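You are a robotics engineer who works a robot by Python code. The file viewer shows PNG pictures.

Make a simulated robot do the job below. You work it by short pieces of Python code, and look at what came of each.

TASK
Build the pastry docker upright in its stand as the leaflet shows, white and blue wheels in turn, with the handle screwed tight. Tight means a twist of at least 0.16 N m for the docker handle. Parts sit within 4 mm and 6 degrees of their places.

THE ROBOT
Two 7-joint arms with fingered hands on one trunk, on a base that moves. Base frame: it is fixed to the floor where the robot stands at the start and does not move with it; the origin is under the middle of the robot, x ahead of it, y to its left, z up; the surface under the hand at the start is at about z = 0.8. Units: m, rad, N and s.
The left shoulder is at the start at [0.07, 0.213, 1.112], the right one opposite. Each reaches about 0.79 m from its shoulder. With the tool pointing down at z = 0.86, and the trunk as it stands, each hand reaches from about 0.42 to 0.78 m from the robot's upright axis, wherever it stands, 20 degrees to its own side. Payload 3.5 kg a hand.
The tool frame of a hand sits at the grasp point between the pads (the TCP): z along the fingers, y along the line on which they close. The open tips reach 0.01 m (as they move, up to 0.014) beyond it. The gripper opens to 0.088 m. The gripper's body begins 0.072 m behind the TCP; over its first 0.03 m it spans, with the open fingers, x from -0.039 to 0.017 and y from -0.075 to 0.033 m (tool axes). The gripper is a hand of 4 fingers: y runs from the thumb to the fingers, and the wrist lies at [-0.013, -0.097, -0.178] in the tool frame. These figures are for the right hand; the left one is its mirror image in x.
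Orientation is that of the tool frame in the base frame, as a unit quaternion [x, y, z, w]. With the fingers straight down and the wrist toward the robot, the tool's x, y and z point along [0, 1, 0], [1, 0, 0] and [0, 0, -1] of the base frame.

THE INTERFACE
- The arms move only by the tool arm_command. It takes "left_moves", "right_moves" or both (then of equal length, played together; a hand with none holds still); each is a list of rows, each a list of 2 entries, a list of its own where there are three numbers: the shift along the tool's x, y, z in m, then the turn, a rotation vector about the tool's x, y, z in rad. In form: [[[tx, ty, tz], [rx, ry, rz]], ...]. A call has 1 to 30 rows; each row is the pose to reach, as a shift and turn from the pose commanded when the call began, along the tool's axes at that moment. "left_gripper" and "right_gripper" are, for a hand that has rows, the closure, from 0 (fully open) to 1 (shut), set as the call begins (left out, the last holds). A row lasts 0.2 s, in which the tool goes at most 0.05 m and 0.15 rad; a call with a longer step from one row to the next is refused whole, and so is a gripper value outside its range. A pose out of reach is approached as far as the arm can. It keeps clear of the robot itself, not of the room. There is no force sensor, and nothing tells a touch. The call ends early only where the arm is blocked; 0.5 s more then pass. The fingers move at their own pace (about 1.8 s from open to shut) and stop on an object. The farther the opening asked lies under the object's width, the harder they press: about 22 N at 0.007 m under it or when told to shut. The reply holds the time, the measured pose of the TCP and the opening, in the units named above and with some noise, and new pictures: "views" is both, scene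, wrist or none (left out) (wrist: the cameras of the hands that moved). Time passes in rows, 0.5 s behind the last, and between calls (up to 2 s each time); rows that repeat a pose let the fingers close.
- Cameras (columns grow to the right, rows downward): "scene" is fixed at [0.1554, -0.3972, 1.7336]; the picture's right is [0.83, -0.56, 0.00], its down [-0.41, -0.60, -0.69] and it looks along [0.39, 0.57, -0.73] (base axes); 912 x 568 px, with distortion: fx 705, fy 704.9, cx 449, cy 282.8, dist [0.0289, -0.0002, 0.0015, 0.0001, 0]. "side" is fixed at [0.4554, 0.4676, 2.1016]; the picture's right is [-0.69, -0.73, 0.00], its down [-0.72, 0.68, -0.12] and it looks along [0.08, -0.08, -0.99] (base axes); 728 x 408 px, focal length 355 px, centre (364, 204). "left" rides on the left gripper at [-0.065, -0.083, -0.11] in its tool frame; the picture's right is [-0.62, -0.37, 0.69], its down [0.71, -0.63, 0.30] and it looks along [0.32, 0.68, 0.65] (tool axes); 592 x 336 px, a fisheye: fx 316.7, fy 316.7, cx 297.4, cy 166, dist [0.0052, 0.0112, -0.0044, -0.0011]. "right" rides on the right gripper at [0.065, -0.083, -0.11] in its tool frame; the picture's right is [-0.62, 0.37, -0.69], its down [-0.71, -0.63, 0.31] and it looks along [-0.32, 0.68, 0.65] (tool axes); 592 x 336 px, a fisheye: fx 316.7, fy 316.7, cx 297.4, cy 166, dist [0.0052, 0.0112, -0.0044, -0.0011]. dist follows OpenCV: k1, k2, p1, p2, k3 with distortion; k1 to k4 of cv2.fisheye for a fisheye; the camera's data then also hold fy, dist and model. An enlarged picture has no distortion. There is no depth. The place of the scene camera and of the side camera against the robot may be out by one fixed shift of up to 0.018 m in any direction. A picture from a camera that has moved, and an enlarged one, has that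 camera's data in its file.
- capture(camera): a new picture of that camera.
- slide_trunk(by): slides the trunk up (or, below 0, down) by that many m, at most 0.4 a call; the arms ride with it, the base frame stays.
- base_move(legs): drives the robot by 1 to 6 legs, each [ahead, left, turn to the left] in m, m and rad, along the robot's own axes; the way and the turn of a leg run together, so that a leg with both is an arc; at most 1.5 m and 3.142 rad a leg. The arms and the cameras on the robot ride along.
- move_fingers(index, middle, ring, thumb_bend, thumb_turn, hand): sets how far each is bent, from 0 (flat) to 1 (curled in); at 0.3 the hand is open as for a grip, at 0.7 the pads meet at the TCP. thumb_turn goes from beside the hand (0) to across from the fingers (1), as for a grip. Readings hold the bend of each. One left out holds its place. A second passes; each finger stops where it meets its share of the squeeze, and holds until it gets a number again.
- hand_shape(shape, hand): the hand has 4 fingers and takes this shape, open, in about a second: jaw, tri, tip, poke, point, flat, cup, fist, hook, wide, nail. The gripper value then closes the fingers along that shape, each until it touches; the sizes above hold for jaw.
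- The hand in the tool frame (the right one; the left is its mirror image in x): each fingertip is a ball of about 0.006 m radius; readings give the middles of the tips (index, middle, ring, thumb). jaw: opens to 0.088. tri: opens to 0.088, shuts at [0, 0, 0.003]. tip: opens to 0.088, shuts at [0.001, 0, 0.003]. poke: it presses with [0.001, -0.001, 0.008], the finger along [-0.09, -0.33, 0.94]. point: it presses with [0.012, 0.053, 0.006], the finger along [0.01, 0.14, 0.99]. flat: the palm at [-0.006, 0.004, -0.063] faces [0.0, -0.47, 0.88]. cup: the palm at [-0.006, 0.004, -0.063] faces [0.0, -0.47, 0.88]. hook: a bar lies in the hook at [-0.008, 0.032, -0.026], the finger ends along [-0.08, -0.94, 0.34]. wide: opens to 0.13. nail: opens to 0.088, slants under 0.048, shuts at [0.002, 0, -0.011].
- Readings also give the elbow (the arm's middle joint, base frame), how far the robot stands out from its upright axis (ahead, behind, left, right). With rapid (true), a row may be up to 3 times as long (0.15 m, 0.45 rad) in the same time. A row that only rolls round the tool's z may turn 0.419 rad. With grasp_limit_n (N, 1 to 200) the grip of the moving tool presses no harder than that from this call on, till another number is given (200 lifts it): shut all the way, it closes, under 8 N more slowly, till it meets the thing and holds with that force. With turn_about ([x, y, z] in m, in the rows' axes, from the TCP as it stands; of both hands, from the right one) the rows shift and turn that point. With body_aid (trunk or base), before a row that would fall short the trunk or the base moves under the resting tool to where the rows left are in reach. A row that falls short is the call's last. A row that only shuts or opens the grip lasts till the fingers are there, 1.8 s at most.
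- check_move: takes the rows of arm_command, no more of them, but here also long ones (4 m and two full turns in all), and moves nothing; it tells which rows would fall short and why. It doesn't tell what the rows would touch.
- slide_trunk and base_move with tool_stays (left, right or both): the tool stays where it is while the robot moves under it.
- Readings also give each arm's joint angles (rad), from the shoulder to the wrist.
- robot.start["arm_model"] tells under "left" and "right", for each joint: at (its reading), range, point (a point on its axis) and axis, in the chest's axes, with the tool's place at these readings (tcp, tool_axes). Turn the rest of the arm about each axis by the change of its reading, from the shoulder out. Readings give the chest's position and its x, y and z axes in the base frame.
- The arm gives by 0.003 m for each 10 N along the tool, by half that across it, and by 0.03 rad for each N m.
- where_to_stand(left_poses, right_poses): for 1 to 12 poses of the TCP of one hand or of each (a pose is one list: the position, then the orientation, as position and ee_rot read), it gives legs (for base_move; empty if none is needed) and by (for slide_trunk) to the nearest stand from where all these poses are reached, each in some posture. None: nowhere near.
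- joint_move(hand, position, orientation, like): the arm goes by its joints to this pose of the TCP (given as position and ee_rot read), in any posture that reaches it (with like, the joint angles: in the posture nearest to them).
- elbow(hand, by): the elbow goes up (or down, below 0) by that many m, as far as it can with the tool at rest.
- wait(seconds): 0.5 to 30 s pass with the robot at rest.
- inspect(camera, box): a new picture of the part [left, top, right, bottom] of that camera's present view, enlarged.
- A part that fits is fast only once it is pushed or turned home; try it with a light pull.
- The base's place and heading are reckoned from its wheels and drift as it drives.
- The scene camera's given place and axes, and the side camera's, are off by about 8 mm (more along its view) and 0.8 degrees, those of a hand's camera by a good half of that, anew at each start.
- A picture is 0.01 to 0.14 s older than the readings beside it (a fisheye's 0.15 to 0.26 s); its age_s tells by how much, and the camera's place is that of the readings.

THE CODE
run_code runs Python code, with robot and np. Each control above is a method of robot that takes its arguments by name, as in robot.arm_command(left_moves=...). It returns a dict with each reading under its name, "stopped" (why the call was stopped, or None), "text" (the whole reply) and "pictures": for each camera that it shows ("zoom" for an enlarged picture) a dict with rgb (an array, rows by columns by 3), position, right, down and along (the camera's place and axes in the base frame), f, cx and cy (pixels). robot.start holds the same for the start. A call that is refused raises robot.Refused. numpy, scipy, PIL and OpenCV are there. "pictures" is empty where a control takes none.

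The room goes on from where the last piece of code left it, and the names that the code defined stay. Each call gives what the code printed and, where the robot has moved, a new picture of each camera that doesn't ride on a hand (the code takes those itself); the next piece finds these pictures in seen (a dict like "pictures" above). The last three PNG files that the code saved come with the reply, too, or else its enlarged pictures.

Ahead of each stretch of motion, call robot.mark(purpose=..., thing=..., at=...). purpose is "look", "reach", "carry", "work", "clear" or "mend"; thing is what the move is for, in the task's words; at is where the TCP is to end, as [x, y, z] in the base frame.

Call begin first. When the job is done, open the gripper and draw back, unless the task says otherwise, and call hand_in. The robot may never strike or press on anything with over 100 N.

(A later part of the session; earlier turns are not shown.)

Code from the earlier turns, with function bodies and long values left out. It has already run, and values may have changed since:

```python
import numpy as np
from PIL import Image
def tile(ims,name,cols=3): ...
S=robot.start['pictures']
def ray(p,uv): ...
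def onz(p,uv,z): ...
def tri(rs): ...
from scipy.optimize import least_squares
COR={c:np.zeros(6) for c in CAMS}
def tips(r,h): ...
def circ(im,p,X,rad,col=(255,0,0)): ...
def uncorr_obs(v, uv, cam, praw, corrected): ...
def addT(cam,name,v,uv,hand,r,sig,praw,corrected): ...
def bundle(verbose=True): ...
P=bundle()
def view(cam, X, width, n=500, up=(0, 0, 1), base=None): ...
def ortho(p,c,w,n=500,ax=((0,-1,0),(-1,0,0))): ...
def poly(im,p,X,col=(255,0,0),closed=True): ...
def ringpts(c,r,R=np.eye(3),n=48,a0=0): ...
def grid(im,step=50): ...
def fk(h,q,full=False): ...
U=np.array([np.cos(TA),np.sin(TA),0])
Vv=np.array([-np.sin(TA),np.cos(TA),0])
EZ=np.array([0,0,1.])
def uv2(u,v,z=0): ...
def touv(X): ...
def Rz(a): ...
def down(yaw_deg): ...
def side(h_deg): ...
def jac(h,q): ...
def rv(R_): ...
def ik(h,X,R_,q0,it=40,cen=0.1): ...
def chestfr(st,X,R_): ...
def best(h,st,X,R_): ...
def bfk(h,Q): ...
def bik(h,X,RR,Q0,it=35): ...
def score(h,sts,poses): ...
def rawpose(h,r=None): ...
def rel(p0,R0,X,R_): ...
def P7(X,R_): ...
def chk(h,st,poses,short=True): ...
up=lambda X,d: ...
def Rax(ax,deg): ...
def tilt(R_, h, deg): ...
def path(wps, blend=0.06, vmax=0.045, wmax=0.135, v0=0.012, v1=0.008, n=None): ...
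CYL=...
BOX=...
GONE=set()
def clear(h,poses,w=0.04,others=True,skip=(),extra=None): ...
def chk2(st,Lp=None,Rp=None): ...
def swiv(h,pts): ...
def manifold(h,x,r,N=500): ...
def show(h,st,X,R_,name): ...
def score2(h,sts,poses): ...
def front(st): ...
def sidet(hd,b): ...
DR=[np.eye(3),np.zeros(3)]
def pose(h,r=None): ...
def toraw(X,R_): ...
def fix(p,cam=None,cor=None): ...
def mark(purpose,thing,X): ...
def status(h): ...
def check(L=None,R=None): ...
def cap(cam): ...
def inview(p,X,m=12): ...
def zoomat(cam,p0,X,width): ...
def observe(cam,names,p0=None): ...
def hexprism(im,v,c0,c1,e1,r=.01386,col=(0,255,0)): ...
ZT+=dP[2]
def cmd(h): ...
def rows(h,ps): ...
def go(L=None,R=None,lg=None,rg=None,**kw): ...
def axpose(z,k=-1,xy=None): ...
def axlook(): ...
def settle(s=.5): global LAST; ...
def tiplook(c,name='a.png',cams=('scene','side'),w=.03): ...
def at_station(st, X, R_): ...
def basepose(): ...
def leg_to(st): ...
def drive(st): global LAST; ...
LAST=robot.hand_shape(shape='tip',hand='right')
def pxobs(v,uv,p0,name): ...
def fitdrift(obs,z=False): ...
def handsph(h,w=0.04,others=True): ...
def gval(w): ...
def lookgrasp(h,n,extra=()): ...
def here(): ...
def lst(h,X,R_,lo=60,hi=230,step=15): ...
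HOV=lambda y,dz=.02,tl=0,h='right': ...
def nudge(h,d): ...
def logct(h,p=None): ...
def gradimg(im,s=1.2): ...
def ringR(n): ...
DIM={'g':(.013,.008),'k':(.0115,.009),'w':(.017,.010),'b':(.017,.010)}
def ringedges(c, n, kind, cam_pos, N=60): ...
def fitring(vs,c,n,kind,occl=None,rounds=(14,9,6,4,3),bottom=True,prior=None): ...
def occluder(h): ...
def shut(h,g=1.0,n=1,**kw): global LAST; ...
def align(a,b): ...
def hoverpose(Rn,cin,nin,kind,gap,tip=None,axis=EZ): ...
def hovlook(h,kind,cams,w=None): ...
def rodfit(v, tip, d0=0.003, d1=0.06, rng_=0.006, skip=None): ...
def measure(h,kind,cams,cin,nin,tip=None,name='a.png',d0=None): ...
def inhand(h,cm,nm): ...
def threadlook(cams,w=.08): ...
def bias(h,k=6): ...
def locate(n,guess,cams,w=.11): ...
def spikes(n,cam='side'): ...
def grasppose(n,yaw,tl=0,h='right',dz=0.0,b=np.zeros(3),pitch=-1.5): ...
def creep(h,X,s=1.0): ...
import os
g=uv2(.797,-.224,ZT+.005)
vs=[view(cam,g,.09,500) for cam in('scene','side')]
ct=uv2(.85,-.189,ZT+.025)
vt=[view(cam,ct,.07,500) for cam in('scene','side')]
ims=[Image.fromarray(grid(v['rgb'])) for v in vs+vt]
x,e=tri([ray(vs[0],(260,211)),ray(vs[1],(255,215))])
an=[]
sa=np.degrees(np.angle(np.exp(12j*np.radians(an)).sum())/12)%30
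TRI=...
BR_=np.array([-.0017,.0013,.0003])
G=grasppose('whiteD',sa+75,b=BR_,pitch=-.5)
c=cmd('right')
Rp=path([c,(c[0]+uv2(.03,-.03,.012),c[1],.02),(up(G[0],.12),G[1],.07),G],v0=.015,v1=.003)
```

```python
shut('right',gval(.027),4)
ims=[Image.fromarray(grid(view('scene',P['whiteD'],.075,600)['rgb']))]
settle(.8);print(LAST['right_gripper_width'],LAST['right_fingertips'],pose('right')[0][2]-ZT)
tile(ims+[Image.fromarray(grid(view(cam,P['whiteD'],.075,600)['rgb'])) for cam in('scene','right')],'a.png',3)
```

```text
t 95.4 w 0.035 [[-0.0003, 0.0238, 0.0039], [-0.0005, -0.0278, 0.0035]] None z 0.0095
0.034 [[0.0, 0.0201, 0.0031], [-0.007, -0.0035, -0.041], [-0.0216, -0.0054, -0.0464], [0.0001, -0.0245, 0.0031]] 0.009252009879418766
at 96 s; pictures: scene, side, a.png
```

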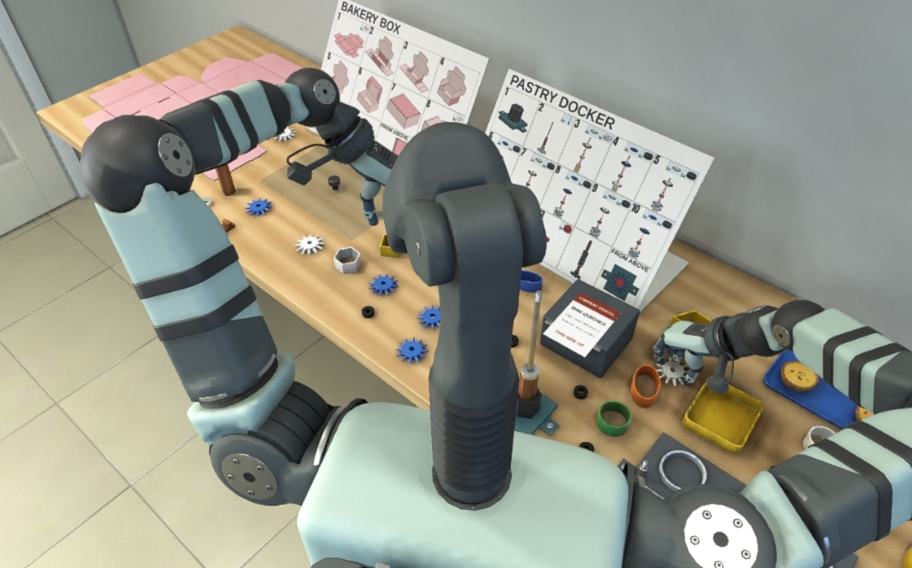

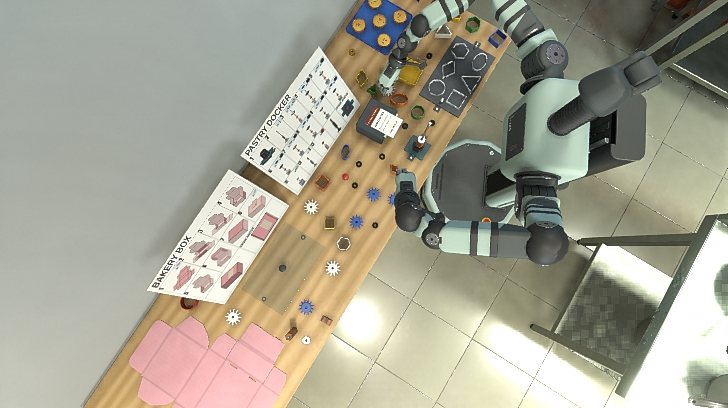

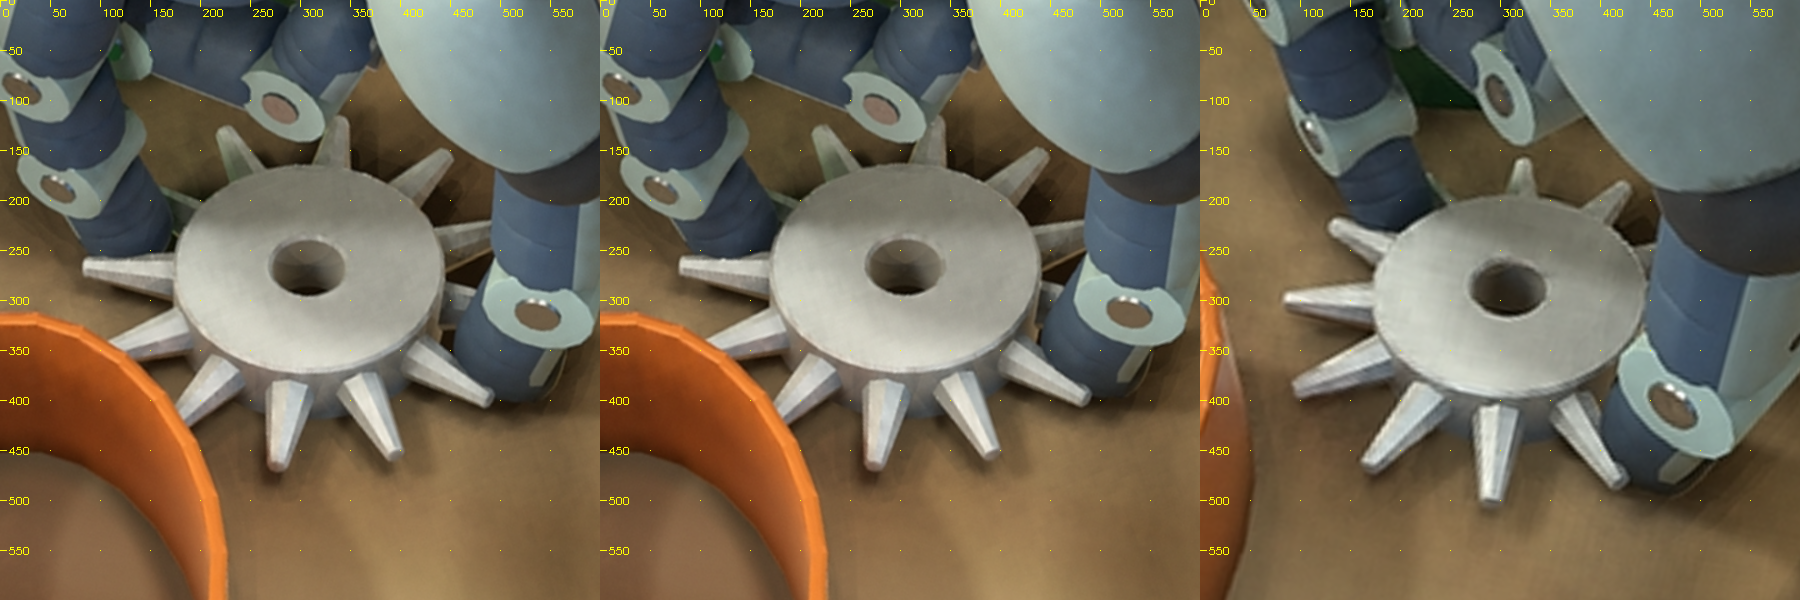

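```python
go(R=nudge('right',[0,0,.0025])*3);settle();print(LAST['right_gripper_width'],LAST['right_fingertips'],pose('right')[0][2]-ZT)
ims=[Image.fromarray(grid(view('scene',P['whiteD'],.075,600)['rgb']))]
settle(.8);print(LAST['right_gripper_width'],LAST['right_fingertips'],pose('right')[0][2]-ZT)
tile(ims+[Image.fromarray(grid(view(cam,P['whiteD'],.075,600)['rgb'])) for cam in('scene','right')],'a.png',3)
```

```text
t 97.3 n 3 err mm [-1.7  1.3  2.4] deg [ 0.09 -0.25 -0.13]
right uvz [ 0.8021 -0.2247  0.8114] w 0.0274 swiv 115 q [ 1.76  0.96  1.04  1.68  0.54 -0.22 -1.76] margin 0.83
0.0253 [[-0.0004, 0.018, 0.0044], [-0.0071, -0.0035, -0.0425], [-0.0208, -0.0044, -0.0498], [0.0004, -0.0232, 0.0028]] 0.012552009879418846
0.0255 [[-0.0004, 0.018, 0.0044], [-0.0073, -0.003, -0.0404], [-0.0212, -0.0062, -0.0486], [0.0004, -0.0232, 0.0028]] 0.012552009879418846
at 99 s; pictures: scene, side, a.png
```

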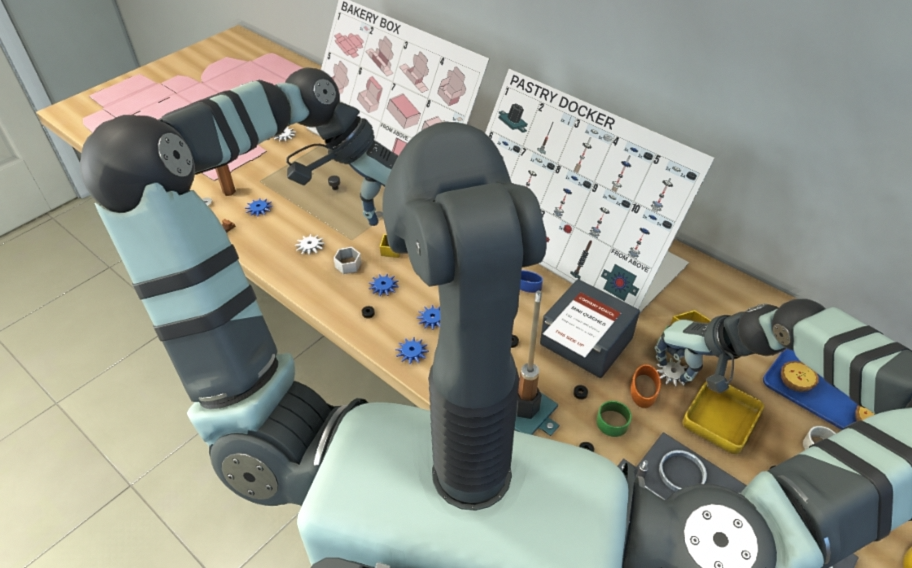

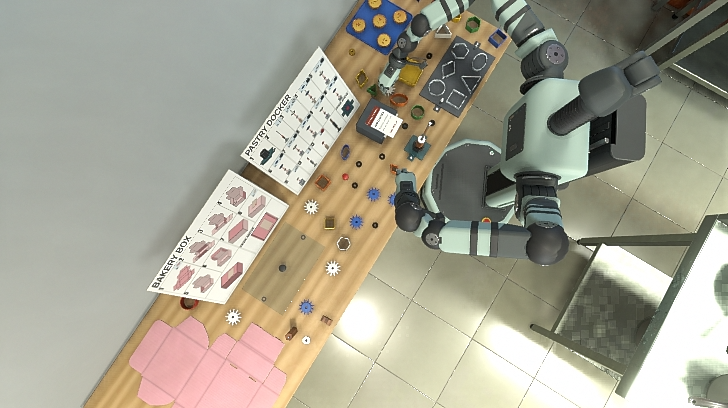

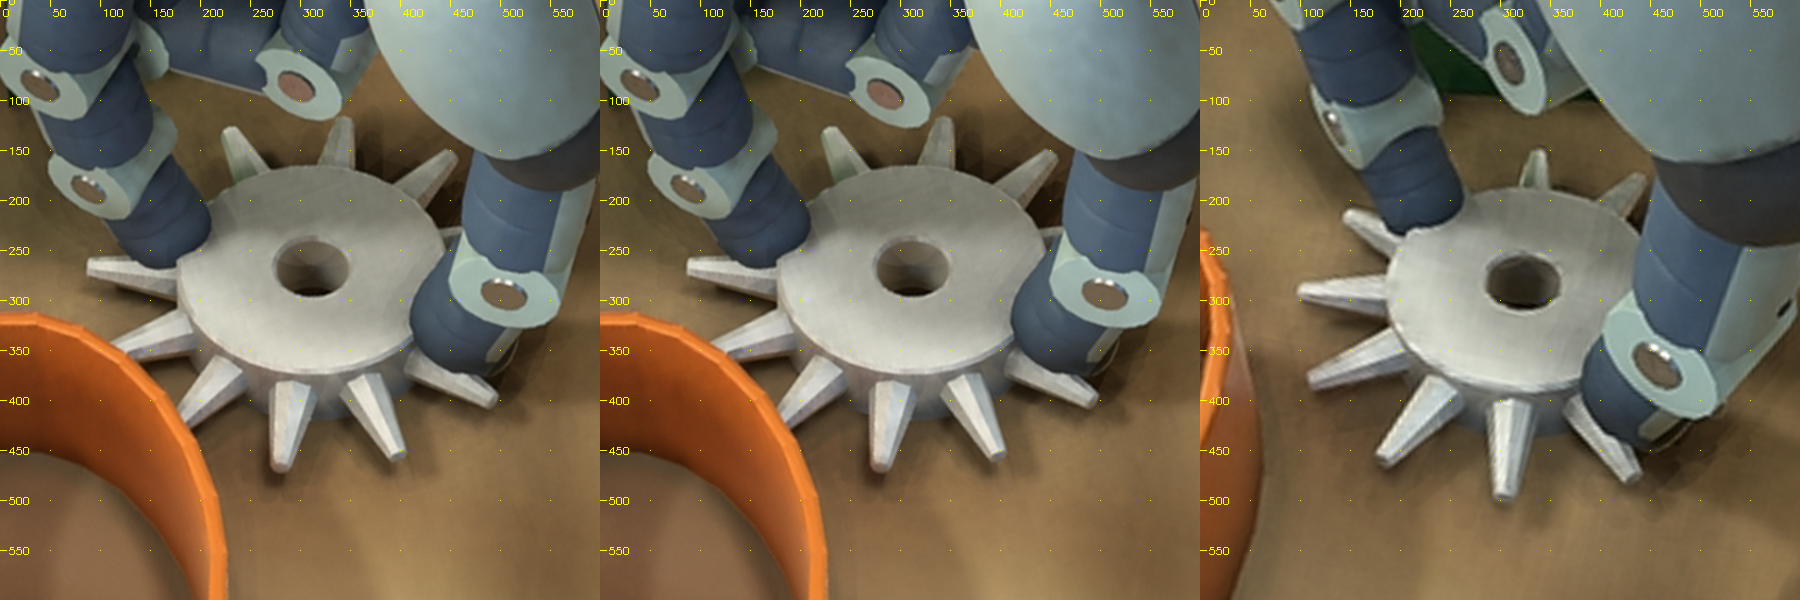

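```python
import inspect as _i
S['scene']=cap('scene');S['side']=cap('side')
X=P['whiteD']
print(touv(X), LAST['right_fingertips'], LAST['right_gripper_width'], LAST['right_bend'])
ims=[]
for c in ('scene','side','right'):
    v=view(c,X,.10,600);ims.append(Image.fromarray(v['rgb']))
tile(ims,'a.png',3)
Image.fromarray(S['scene']['rgb']).save('b.png')
```

```text
[ 0.8022 -0.2247  0.8043] [[-0.0004, 0.018, 0.0044], [-0.0073, -0.003, -0.0404], [-0.0212, -0.0062, -0.0486], [0.0004, -0.0232, 0.0028]] 0.0255 [0.58, 0.94, 0.96, 0.56, 1.0]
at 99 s; pictures: a.png, b.png
```

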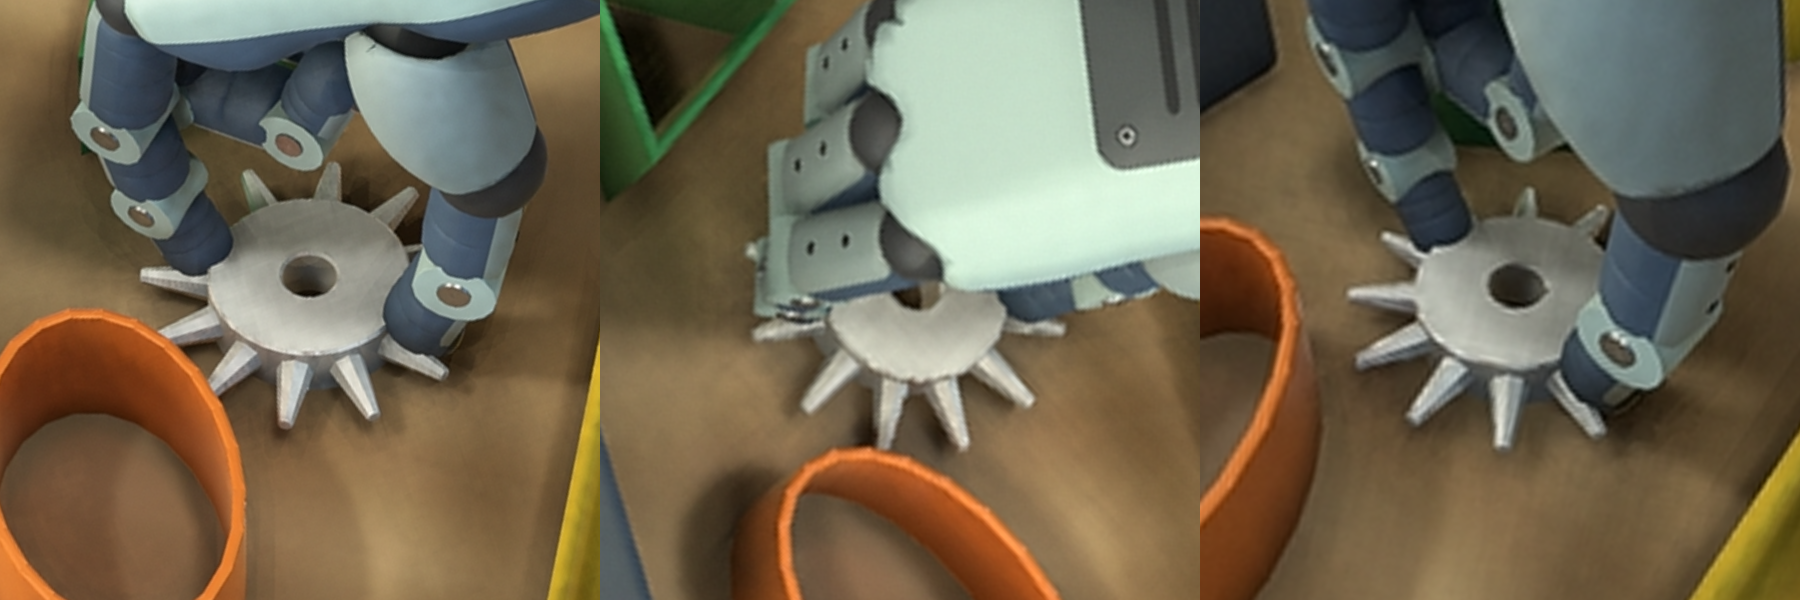

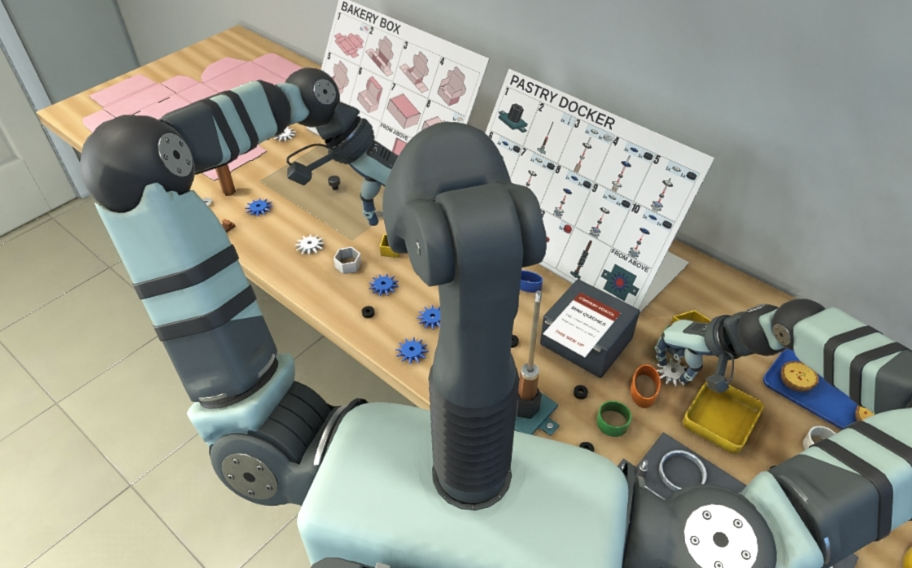

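```python
p,R_=cmd('right')
mark('carry','white wheel',p+EZ*.035)
go(R=[(p+EZ*z,R_) for z in(.004,.011,.020,.029,.035)])
settle(.5)
S['scene']=cap('scene');S['side']=cap('side')
p2,R2=pose('right');X=p2+R2@np.array([0,-.002,.004])
ims=[]
for c in ('scene','side','right'):
    v=view(c,X,.10,600);ims.append(Image.fromarray(v['rgb']))
tile(ims,'a.png',3)
print(LAST['right_fingertips'], LAST['right_gripper_width'], LAST['right_bend'])
```

```text
t 100.6 n 5 err mm [-1.9  1.5 -0.3] deg [-0.14 -0.27 -0.24]
right uvz [ 0.802  -0.2245  0.8437] w 0.0252 swiv 114 q [ 1.84  0.97  1.05  1.72  0.6  -0.24 -1.72] margin 0.79
[[0.0002, 0.019, 0.0034], [-0.0062, -0.0034, -0.0398], [-0.0211, -0.0063, -0.0477], [-0.0008, -0.0202, 0.0034]] 0.0252 [0.57, 0.93, 0.95, 0.58, 1.0]
at 101 s; pictures: scene, side, a.png
```

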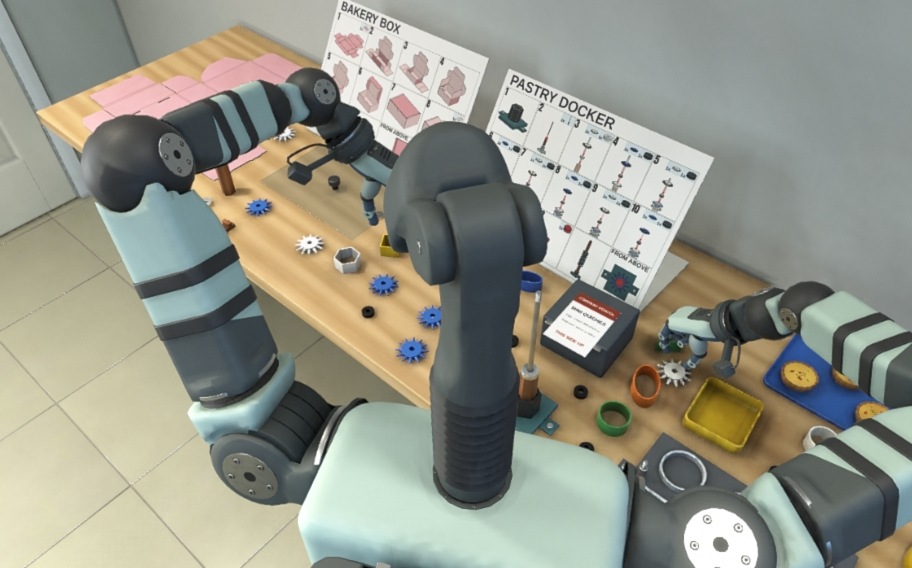

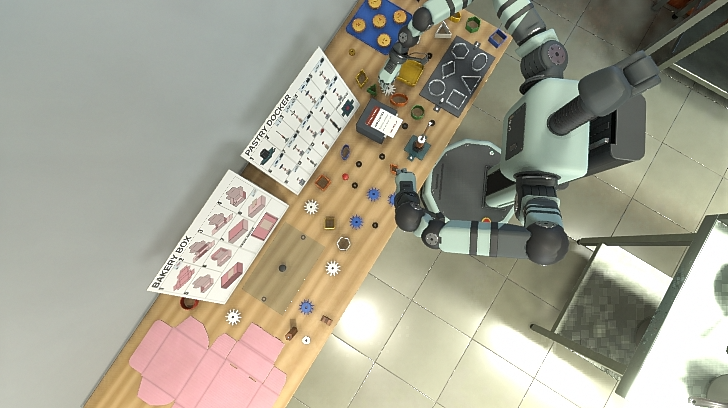

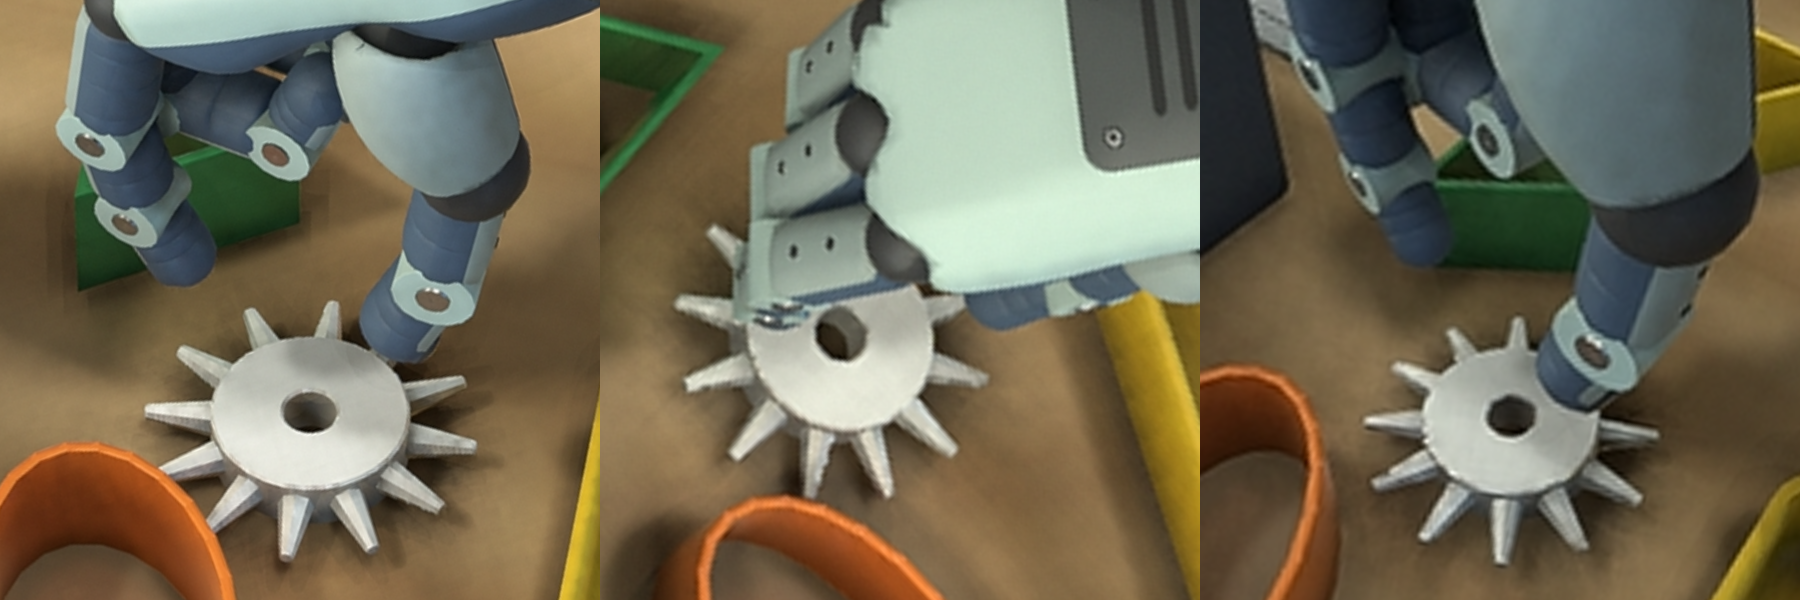

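```python
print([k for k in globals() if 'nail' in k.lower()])
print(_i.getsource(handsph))
p2,R2=pose('right');T=(DR[0]@tips(LAST,'right')[[0,3]].T).T+DR[1]
ims=[]
for c in ('scene','right','side'):
    for t in T:
        v=view(c,t,.036,600);im=v['rgb'].copy();circ(im,v,t[None],.006);ims.append(Image.fromarray(im))
tile([ims[0],ims[2],ims[4],ims[1],ims[3],ims[5]],'a.png',3)
print(clear('right',[cmd('right')],.088,'tip',skip=('whiteD',)))
print({k:v for k,v in CYL.items()});print(BOX)
```

```text
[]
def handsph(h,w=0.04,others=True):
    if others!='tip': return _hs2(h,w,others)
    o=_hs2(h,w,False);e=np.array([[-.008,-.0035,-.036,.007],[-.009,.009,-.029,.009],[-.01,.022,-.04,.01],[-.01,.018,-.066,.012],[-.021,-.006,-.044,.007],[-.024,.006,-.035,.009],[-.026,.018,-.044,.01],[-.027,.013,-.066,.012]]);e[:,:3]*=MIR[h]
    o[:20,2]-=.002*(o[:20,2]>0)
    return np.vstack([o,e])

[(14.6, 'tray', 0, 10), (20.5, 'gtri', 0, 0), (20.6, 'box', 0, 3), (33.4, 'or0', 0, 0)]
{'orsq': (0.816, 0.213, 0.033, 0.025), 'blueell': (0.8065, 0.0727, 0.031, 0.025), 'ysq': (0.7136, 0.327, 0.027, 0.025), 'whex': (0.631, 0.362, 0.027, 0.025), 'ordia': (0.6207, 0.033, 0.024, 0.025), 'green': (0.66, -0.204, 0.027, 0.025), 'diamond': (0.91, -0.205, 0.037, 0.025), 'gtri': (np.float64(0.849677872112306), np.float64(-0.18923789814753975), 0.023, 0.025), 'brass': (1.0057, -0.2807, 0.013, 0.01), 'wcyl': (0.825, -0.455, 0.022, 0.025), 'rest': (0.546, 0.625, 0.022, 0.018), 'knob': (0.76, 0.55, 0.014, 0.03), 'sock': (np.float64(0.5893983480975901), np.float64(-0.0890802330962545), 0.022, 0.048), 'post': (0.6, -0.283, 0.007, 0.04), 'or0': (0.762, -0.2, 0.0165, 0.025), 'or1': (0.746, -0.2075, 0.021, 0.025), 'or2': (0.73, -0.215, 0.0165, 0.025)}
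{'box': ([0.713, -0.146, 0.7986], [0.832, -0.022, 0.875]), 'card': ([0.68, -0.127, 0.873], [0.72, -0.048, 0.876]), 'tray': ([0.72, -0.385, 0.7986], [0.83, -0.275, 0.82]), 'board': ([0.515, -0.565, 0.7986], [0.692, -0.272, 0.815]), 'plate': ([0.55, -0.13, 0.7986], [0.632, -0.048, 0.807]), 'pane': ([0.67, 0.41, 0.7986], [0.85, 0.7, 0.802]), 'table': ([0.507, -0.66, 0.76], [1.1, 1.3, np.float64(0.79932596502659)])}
at 101 s; pictures: a.png
```

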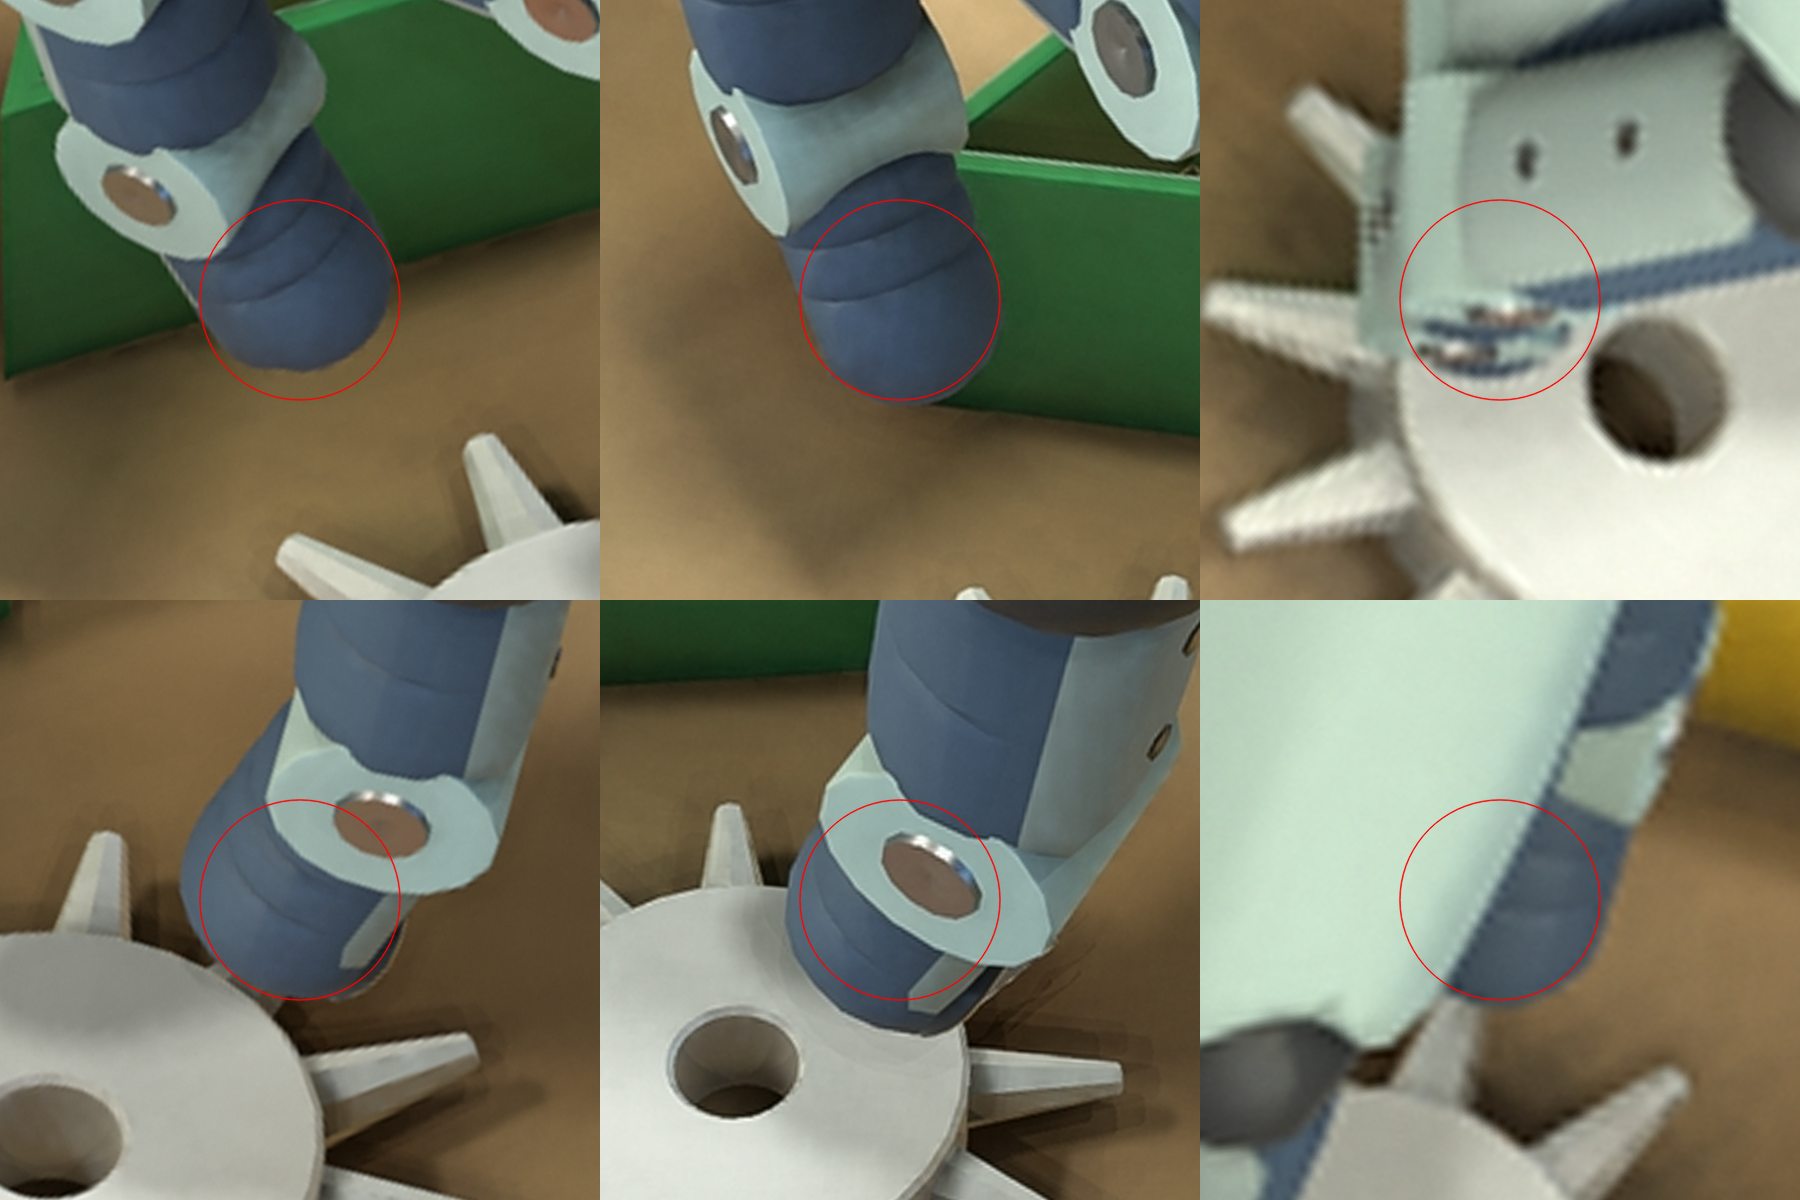

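```python
print(DIM,COR)
X=np.r_[P['whiteD'][:2],ZT+.0097]
VW={c:view(c,X,.07,640) for c in('scene','right','side')}
ims=[]
for c,v in VW.items():
    im=v['rgb'].copy();poly(im,v,ringpts(X,.017),(255,0,0));poly(im,v,ringpts(X,.00465),(255,0,0));ims.append(Image.fromarray(im))
    print(c,touv(v['along']).round(2))
tile(ims,'a.png',3)
```

```text
{'g': (0.013, 0.008), 'k': (0.0115, 0.009), 'w': (0.017, 0.0097), 'b': (0.017, 0.0097)} {'scene': array([ 0.0105, -0.0168,  0.0001, -0.0015, -0.0056, -0.0033]), 'side': array([ 0.0045, -0.0067, -0.0037,  0.0072, -0.0013, -0.0054]), 'left': array([-0.0023, -0.0138, -0.0005, -0.0031,  0.0029,  0.003 ]), 'right': array([-0.0059, -0.0009, -0.0015, -0.0002, -0.0068, -0.0019])}
scene [ 0.62  0.16 -0.77]
right [ 0.44  0.38 -0.81]
side [ 0.17 -0.39 -0.91]
at 101 s; pictures: a.png
```

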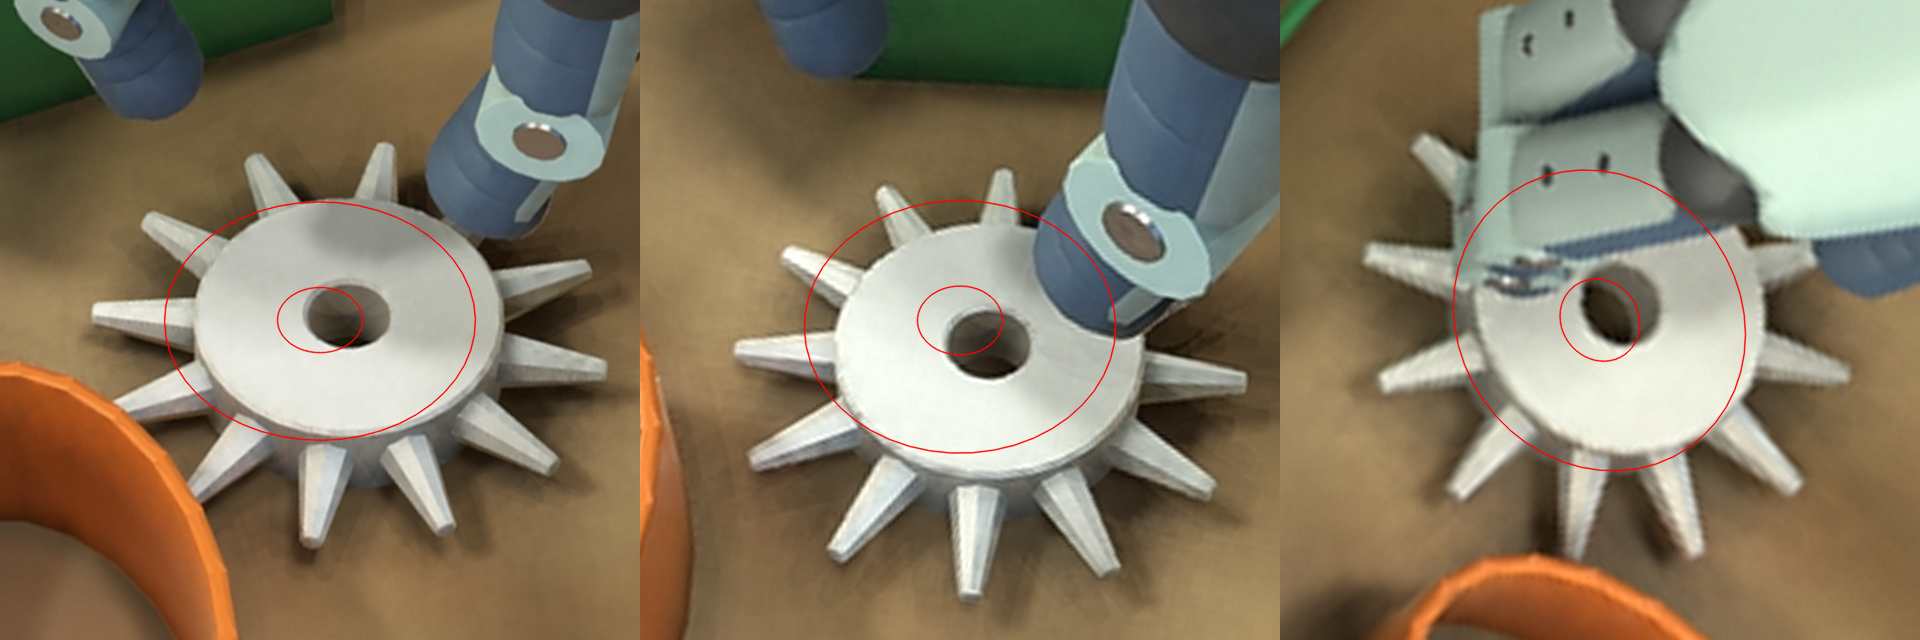

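```python
Wc,e=tri([ray(VW['scene'],(347,317)),ray(VW['right'],(349,344)),ray(VW['side'],(341,304))]);print('wheel top',touv(Wc),np.round(e,4),Wc[2]-ZT)
VT={(c,i):view(c,T[i],.036,600) for c in('scene','right','side') for i in(0,1)}
Th,e=tri([ray(VT['scene',1],(295,300)),ray(VT['right',1],(305,337)),ray(VT['side',1],(303,308))]);print('thumb',touv(Th),np.round(e,4),'reading',touv(T[1]))
print('thumb-wheel mm',touv(Th-Wc)*1e3)
for c,q in(('scene',(297,275)),('right',(305,307))):
    print('index on z',c,touv(onz(VT[c,0],q,Th[2])-Wc)*1e3)
for c,q in(('scene',(295,300)),('right',(305,337)),('side',(303,308))):
    print('thumb on z',c,touv(onz(VT[c,1],q,Th[2])-Wc)*1e3)
for c,q in(('scene',(347,317)),('right',(349,344)),('side',(341,304))):
    print('wheel on z',c,touv(onz(VW[c],q,Wc[2])-Wc)*1e3)
print(touv(T[0]), touv(pose('right')[0]))
```

```text
wheel top [ 0.8034 -0.228   0.8078] [0.0009 0.001  0.0003] 0.008491501130809986
thumb [ 0.7999 -0.2446  0.8388] [0.0012 0.0012 0.    ] reading [ 0.8    -0.2444  0.8403]
thumb-wheel mm [ -3.5362 -16.6529  30.9482]
index on z scene [ 4.5295 23.6715 30.9482]
index on z right [ 2.2456 23.2709 30.9482]
thumb on z scene [ -2.2631 -15.861   30.9482]
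thumb on z right [ -4.6646 -17.586   30.9482]
thumb on z side [ -3.5567 -16.665   30.9482]
wheel on z scene [0.8283 0.7124 0.    ]
wheel on z right [-0.9983 -0.7405  0.    ]
wheel on z side [ 0.2615 -0.1726  0.    ]
[ 0.8045 -0.2054  0.8407] [ 0.802  -0.2243  0.8439]
at 101 s; pictures: 667_zoom.png, 668_zoom.png, 669_zoom.png
```

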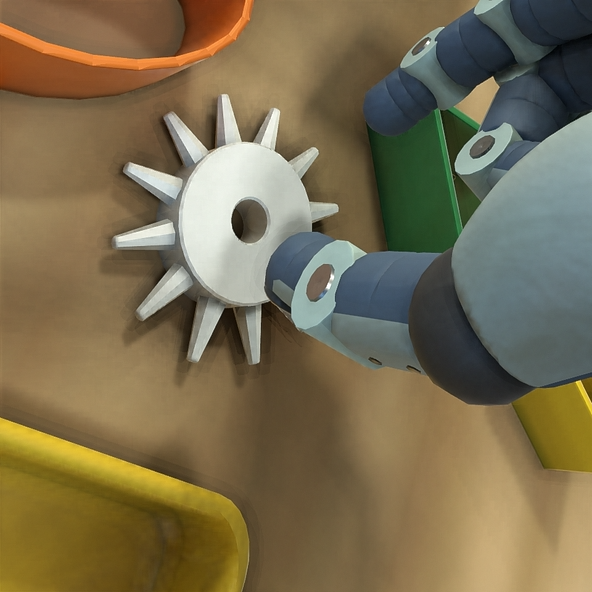

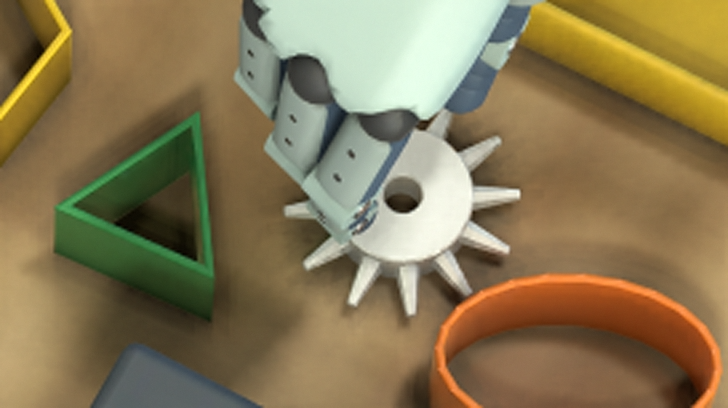

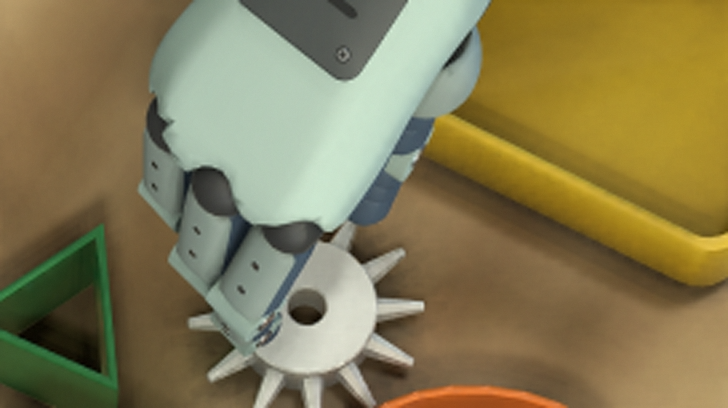

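```python
tipsR=[(94,351),(150,258),(243,188),(364,171),(607,381),(573,493),(472,572),(329,596),(194,557),(112,461)]
tipsS=[(94,313),(146,218),(255,157),(386,146),(590,267),(605,370),(555,467),(446,530),(313,543)]
for c,L_,c0 in(('right',tipsR,(349,344)),('scene',tipsS,(347,317))):
    v=VW[c];C=onz(v,c0,Wc[2])
    def res(x):
        Q=np.array([touv(onz(v,q,Wc[2]-x[0])-C)[:2] for q in L_]);return np.linalg.norm(Q,axis=1)-x[1]
    s=least_squares(res,[.005,.0285]);Q=np.array([touv(onz(v,q,Wc[2]-s.x[0])-C)[:2] for q in L_])
    an=np.arctan2(Q[:,1],Q[:,0]);print(c,'tip below top, radius',s.x*1e3,'angle',np.degrees(np.angle(np.exp(12j*an).sum())/12)%30,(np.degrees(an)%30).round(1))
p,R_=cmd('right');print(touv(p),touv(R_[:,1]),touv(R_[:,2]))
```

```text
right tip below top, radius [ 4.2432 28.4182] angle 6.47716058913948 [6.6 7.1 6.3 6.3 6.6 6.1 6.6 6.1 6.5 6.5]
scene tip below top, radius [ 4.1994 28.6094] angle 6.279915036794777 [6.3 5.9 5.5 5.8 6.4 6.5 6.5 6.5 7.2]
[ 0.8035 -0.2264  0.844 ] [0.1386 0.9903 0.0087] [ 0.0012  0.0086 -1.    ]
at 101 s; pictures: none, as the robot has not moved
```

```python
p,R_=cmd('right')
P['whiteD']=np.r_[uv2(.8020,-.2278)[:2],ZT+.005]
R1=down(83)@Rax((1,0,0),-0.5)
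X1=np.r_[(p+U*0.0-Vv*.0034)[:2],ZT+.009]
ps=path([(p,R_),(X1+EZ*.02,R1,.008),(X1,R1)],v0=.006,v1=.004,vmax=.012)
print(len(ps),clear('right',ps,.047,'tip',skip=('whiteD','table')))
mark('mend','white wheel',X1)
go(R=ps,rg=gval(.047))
settle(.5)
S['scene']=cap('scene');S['side']=cap('side')
X=P['whiteD'];ims=[]
for c in ('scene','right','side'):
    v=view(c,X,.085,640);ims.append(Image.fromarray(v['rgb']))
tile(ims,'a.png',3)
print(LAST['right_fingertips'], LAST['right_gripper_width'], 'TCP h',(pose('right')[0][2]-ZT)*1e3)
```

```text
4 [(5.0, 'tray', 3, 13), (15.3, 'gtri', 2, 3), (16.6, 'or0', 3, 5), (28.3, 'or1', 3, 5)]
t 102.1 n 4 err mm [-1.   1.9  0.6] deg [ 0.09 -0.26  0.05]
right uvz [ 0.803  -0.2277  0.8089] w 0.0461 swiv 116 q [ 1.77  0.96  1.01  1.68  0.52 -0.24 -1.78] margin 0.83
[[0.0001, 0.0286, 0.004], [-0.0062, -0.0034, -0.0398], [-0.0211, -0.0063, -0.0477], [-0.0001, -0.0299, 0.0027]] 0.0458 TCP h 9.552009879418843
at 103 s; pictures: scene, side, a.png
```

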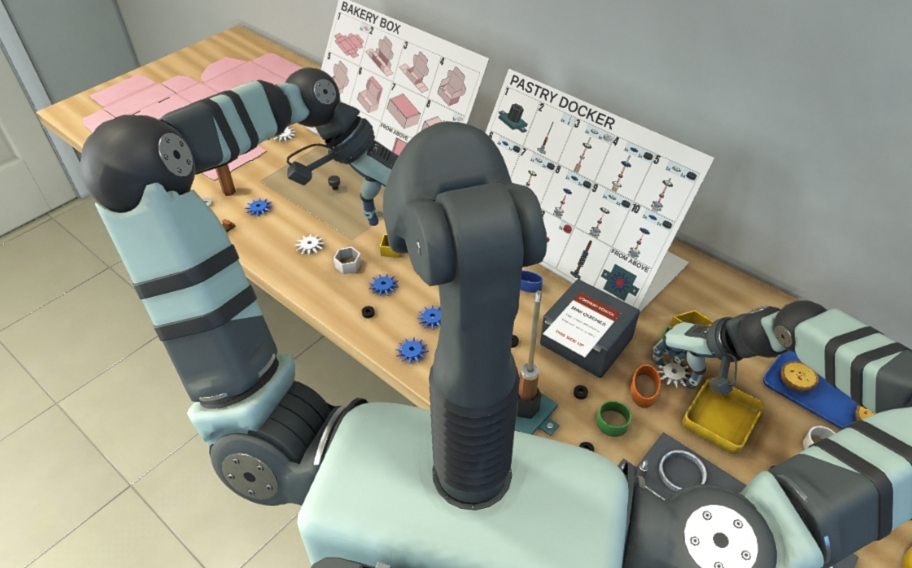

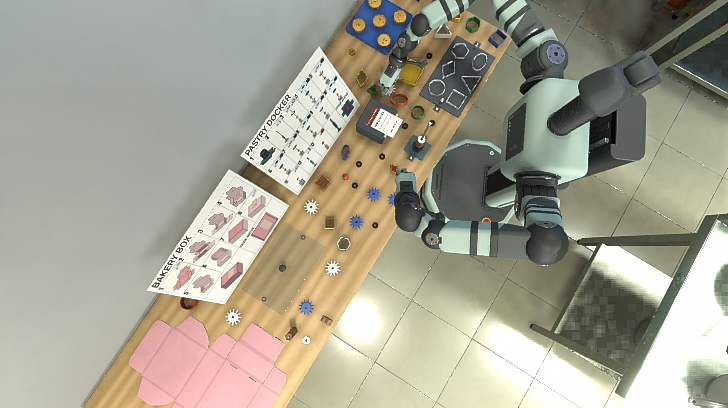

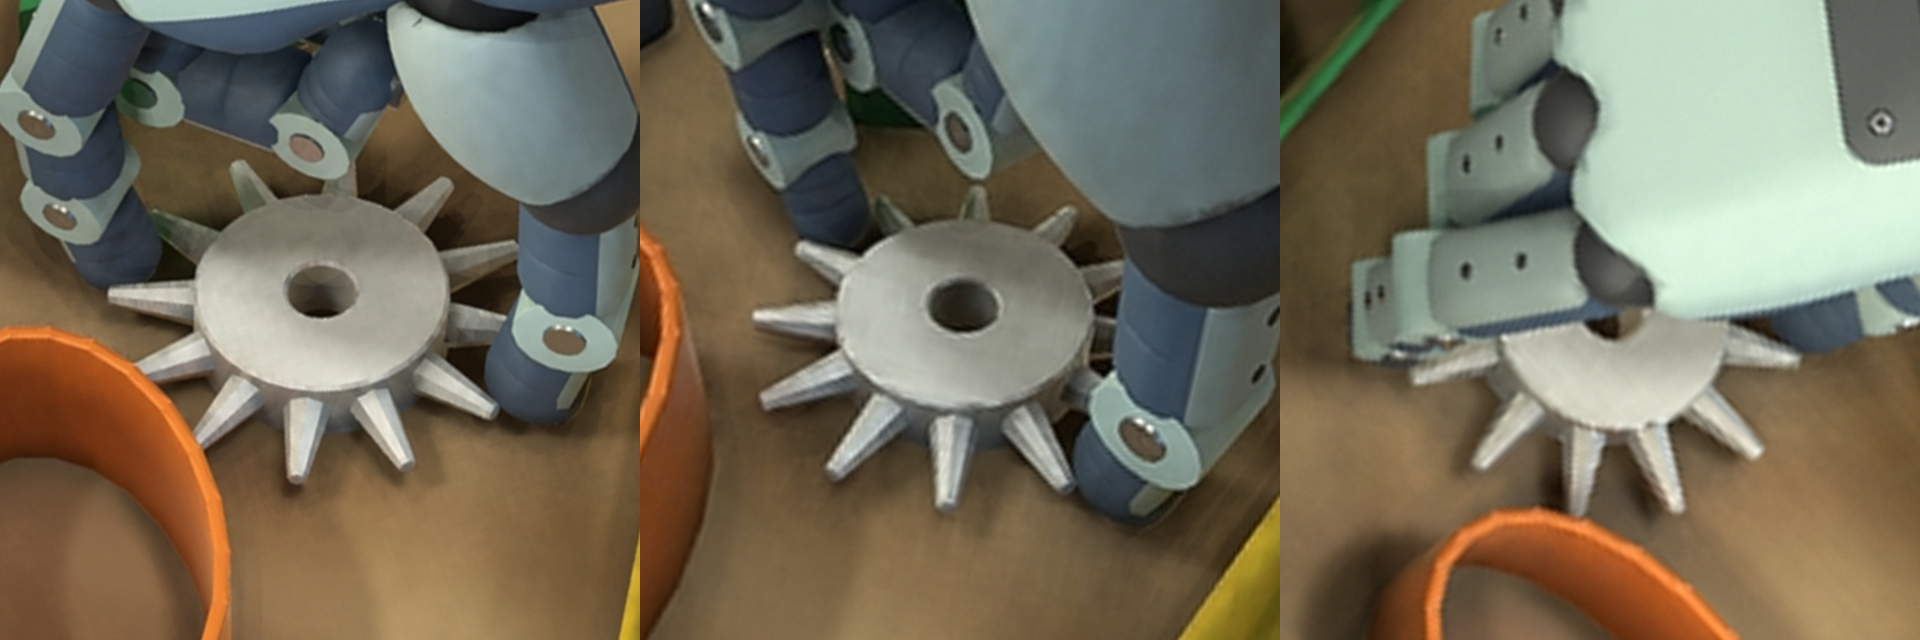

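```python
mark('reach','white wheel',cmd('right')[0])
shut('right',1.0,3,grasp_limit_n=3)
S['scene']=cap('scene');S['side']=cap('side')
X=P['whiteD'];ims=[]
for c in ('scene','right','side'):
    v=view(c,X,.085,640);ims.append(Image.fromarray(v['rgb']))
tile(ims,'a.png',3)
print(LAST['text'][:600])
```

```text
t 103.9 w 0.0329 [[-0.0012, 0.0225, 0.0046], [-0.0004, -0.0279, 0.0029]] None z 0.011
time_s: 103.9
left_position: [0.4927, 0.2634, 1.097]
left_ee_rot: [0.919, 0.394, 0.001, -0.001]
left_gripper_width: 0.0476
left_shape: jaw
left_bend: [0.48, 0.48, 0.48, 0.48, 1.0]
left_fingertips: [[-0.0054, 0.0301, 0.0026], [0.009, 0.0302, 0.004], [0.0241, 0.0314, 0.0008], [0.0004, -0.0303, 0.0029]]
left_joint angles: [2.899, 0.429, -0.054, 1.768, -0.513, -1.059, -1.168]
left_elbow: [0.2028, 0.1818, 1.3616]
right_position: [0.8294, -0.0139, 0.8115]
right_ee_rot: [-0.068, 0.998, 0.005, 0.002]
right_gripper_width: 0.0329
right_shape: tip
right_bend: [0.54, 0.93, 0.95, 0.53, 1.0]
right_fingertip
at 104 s; pictures: scene, side, a.png
```

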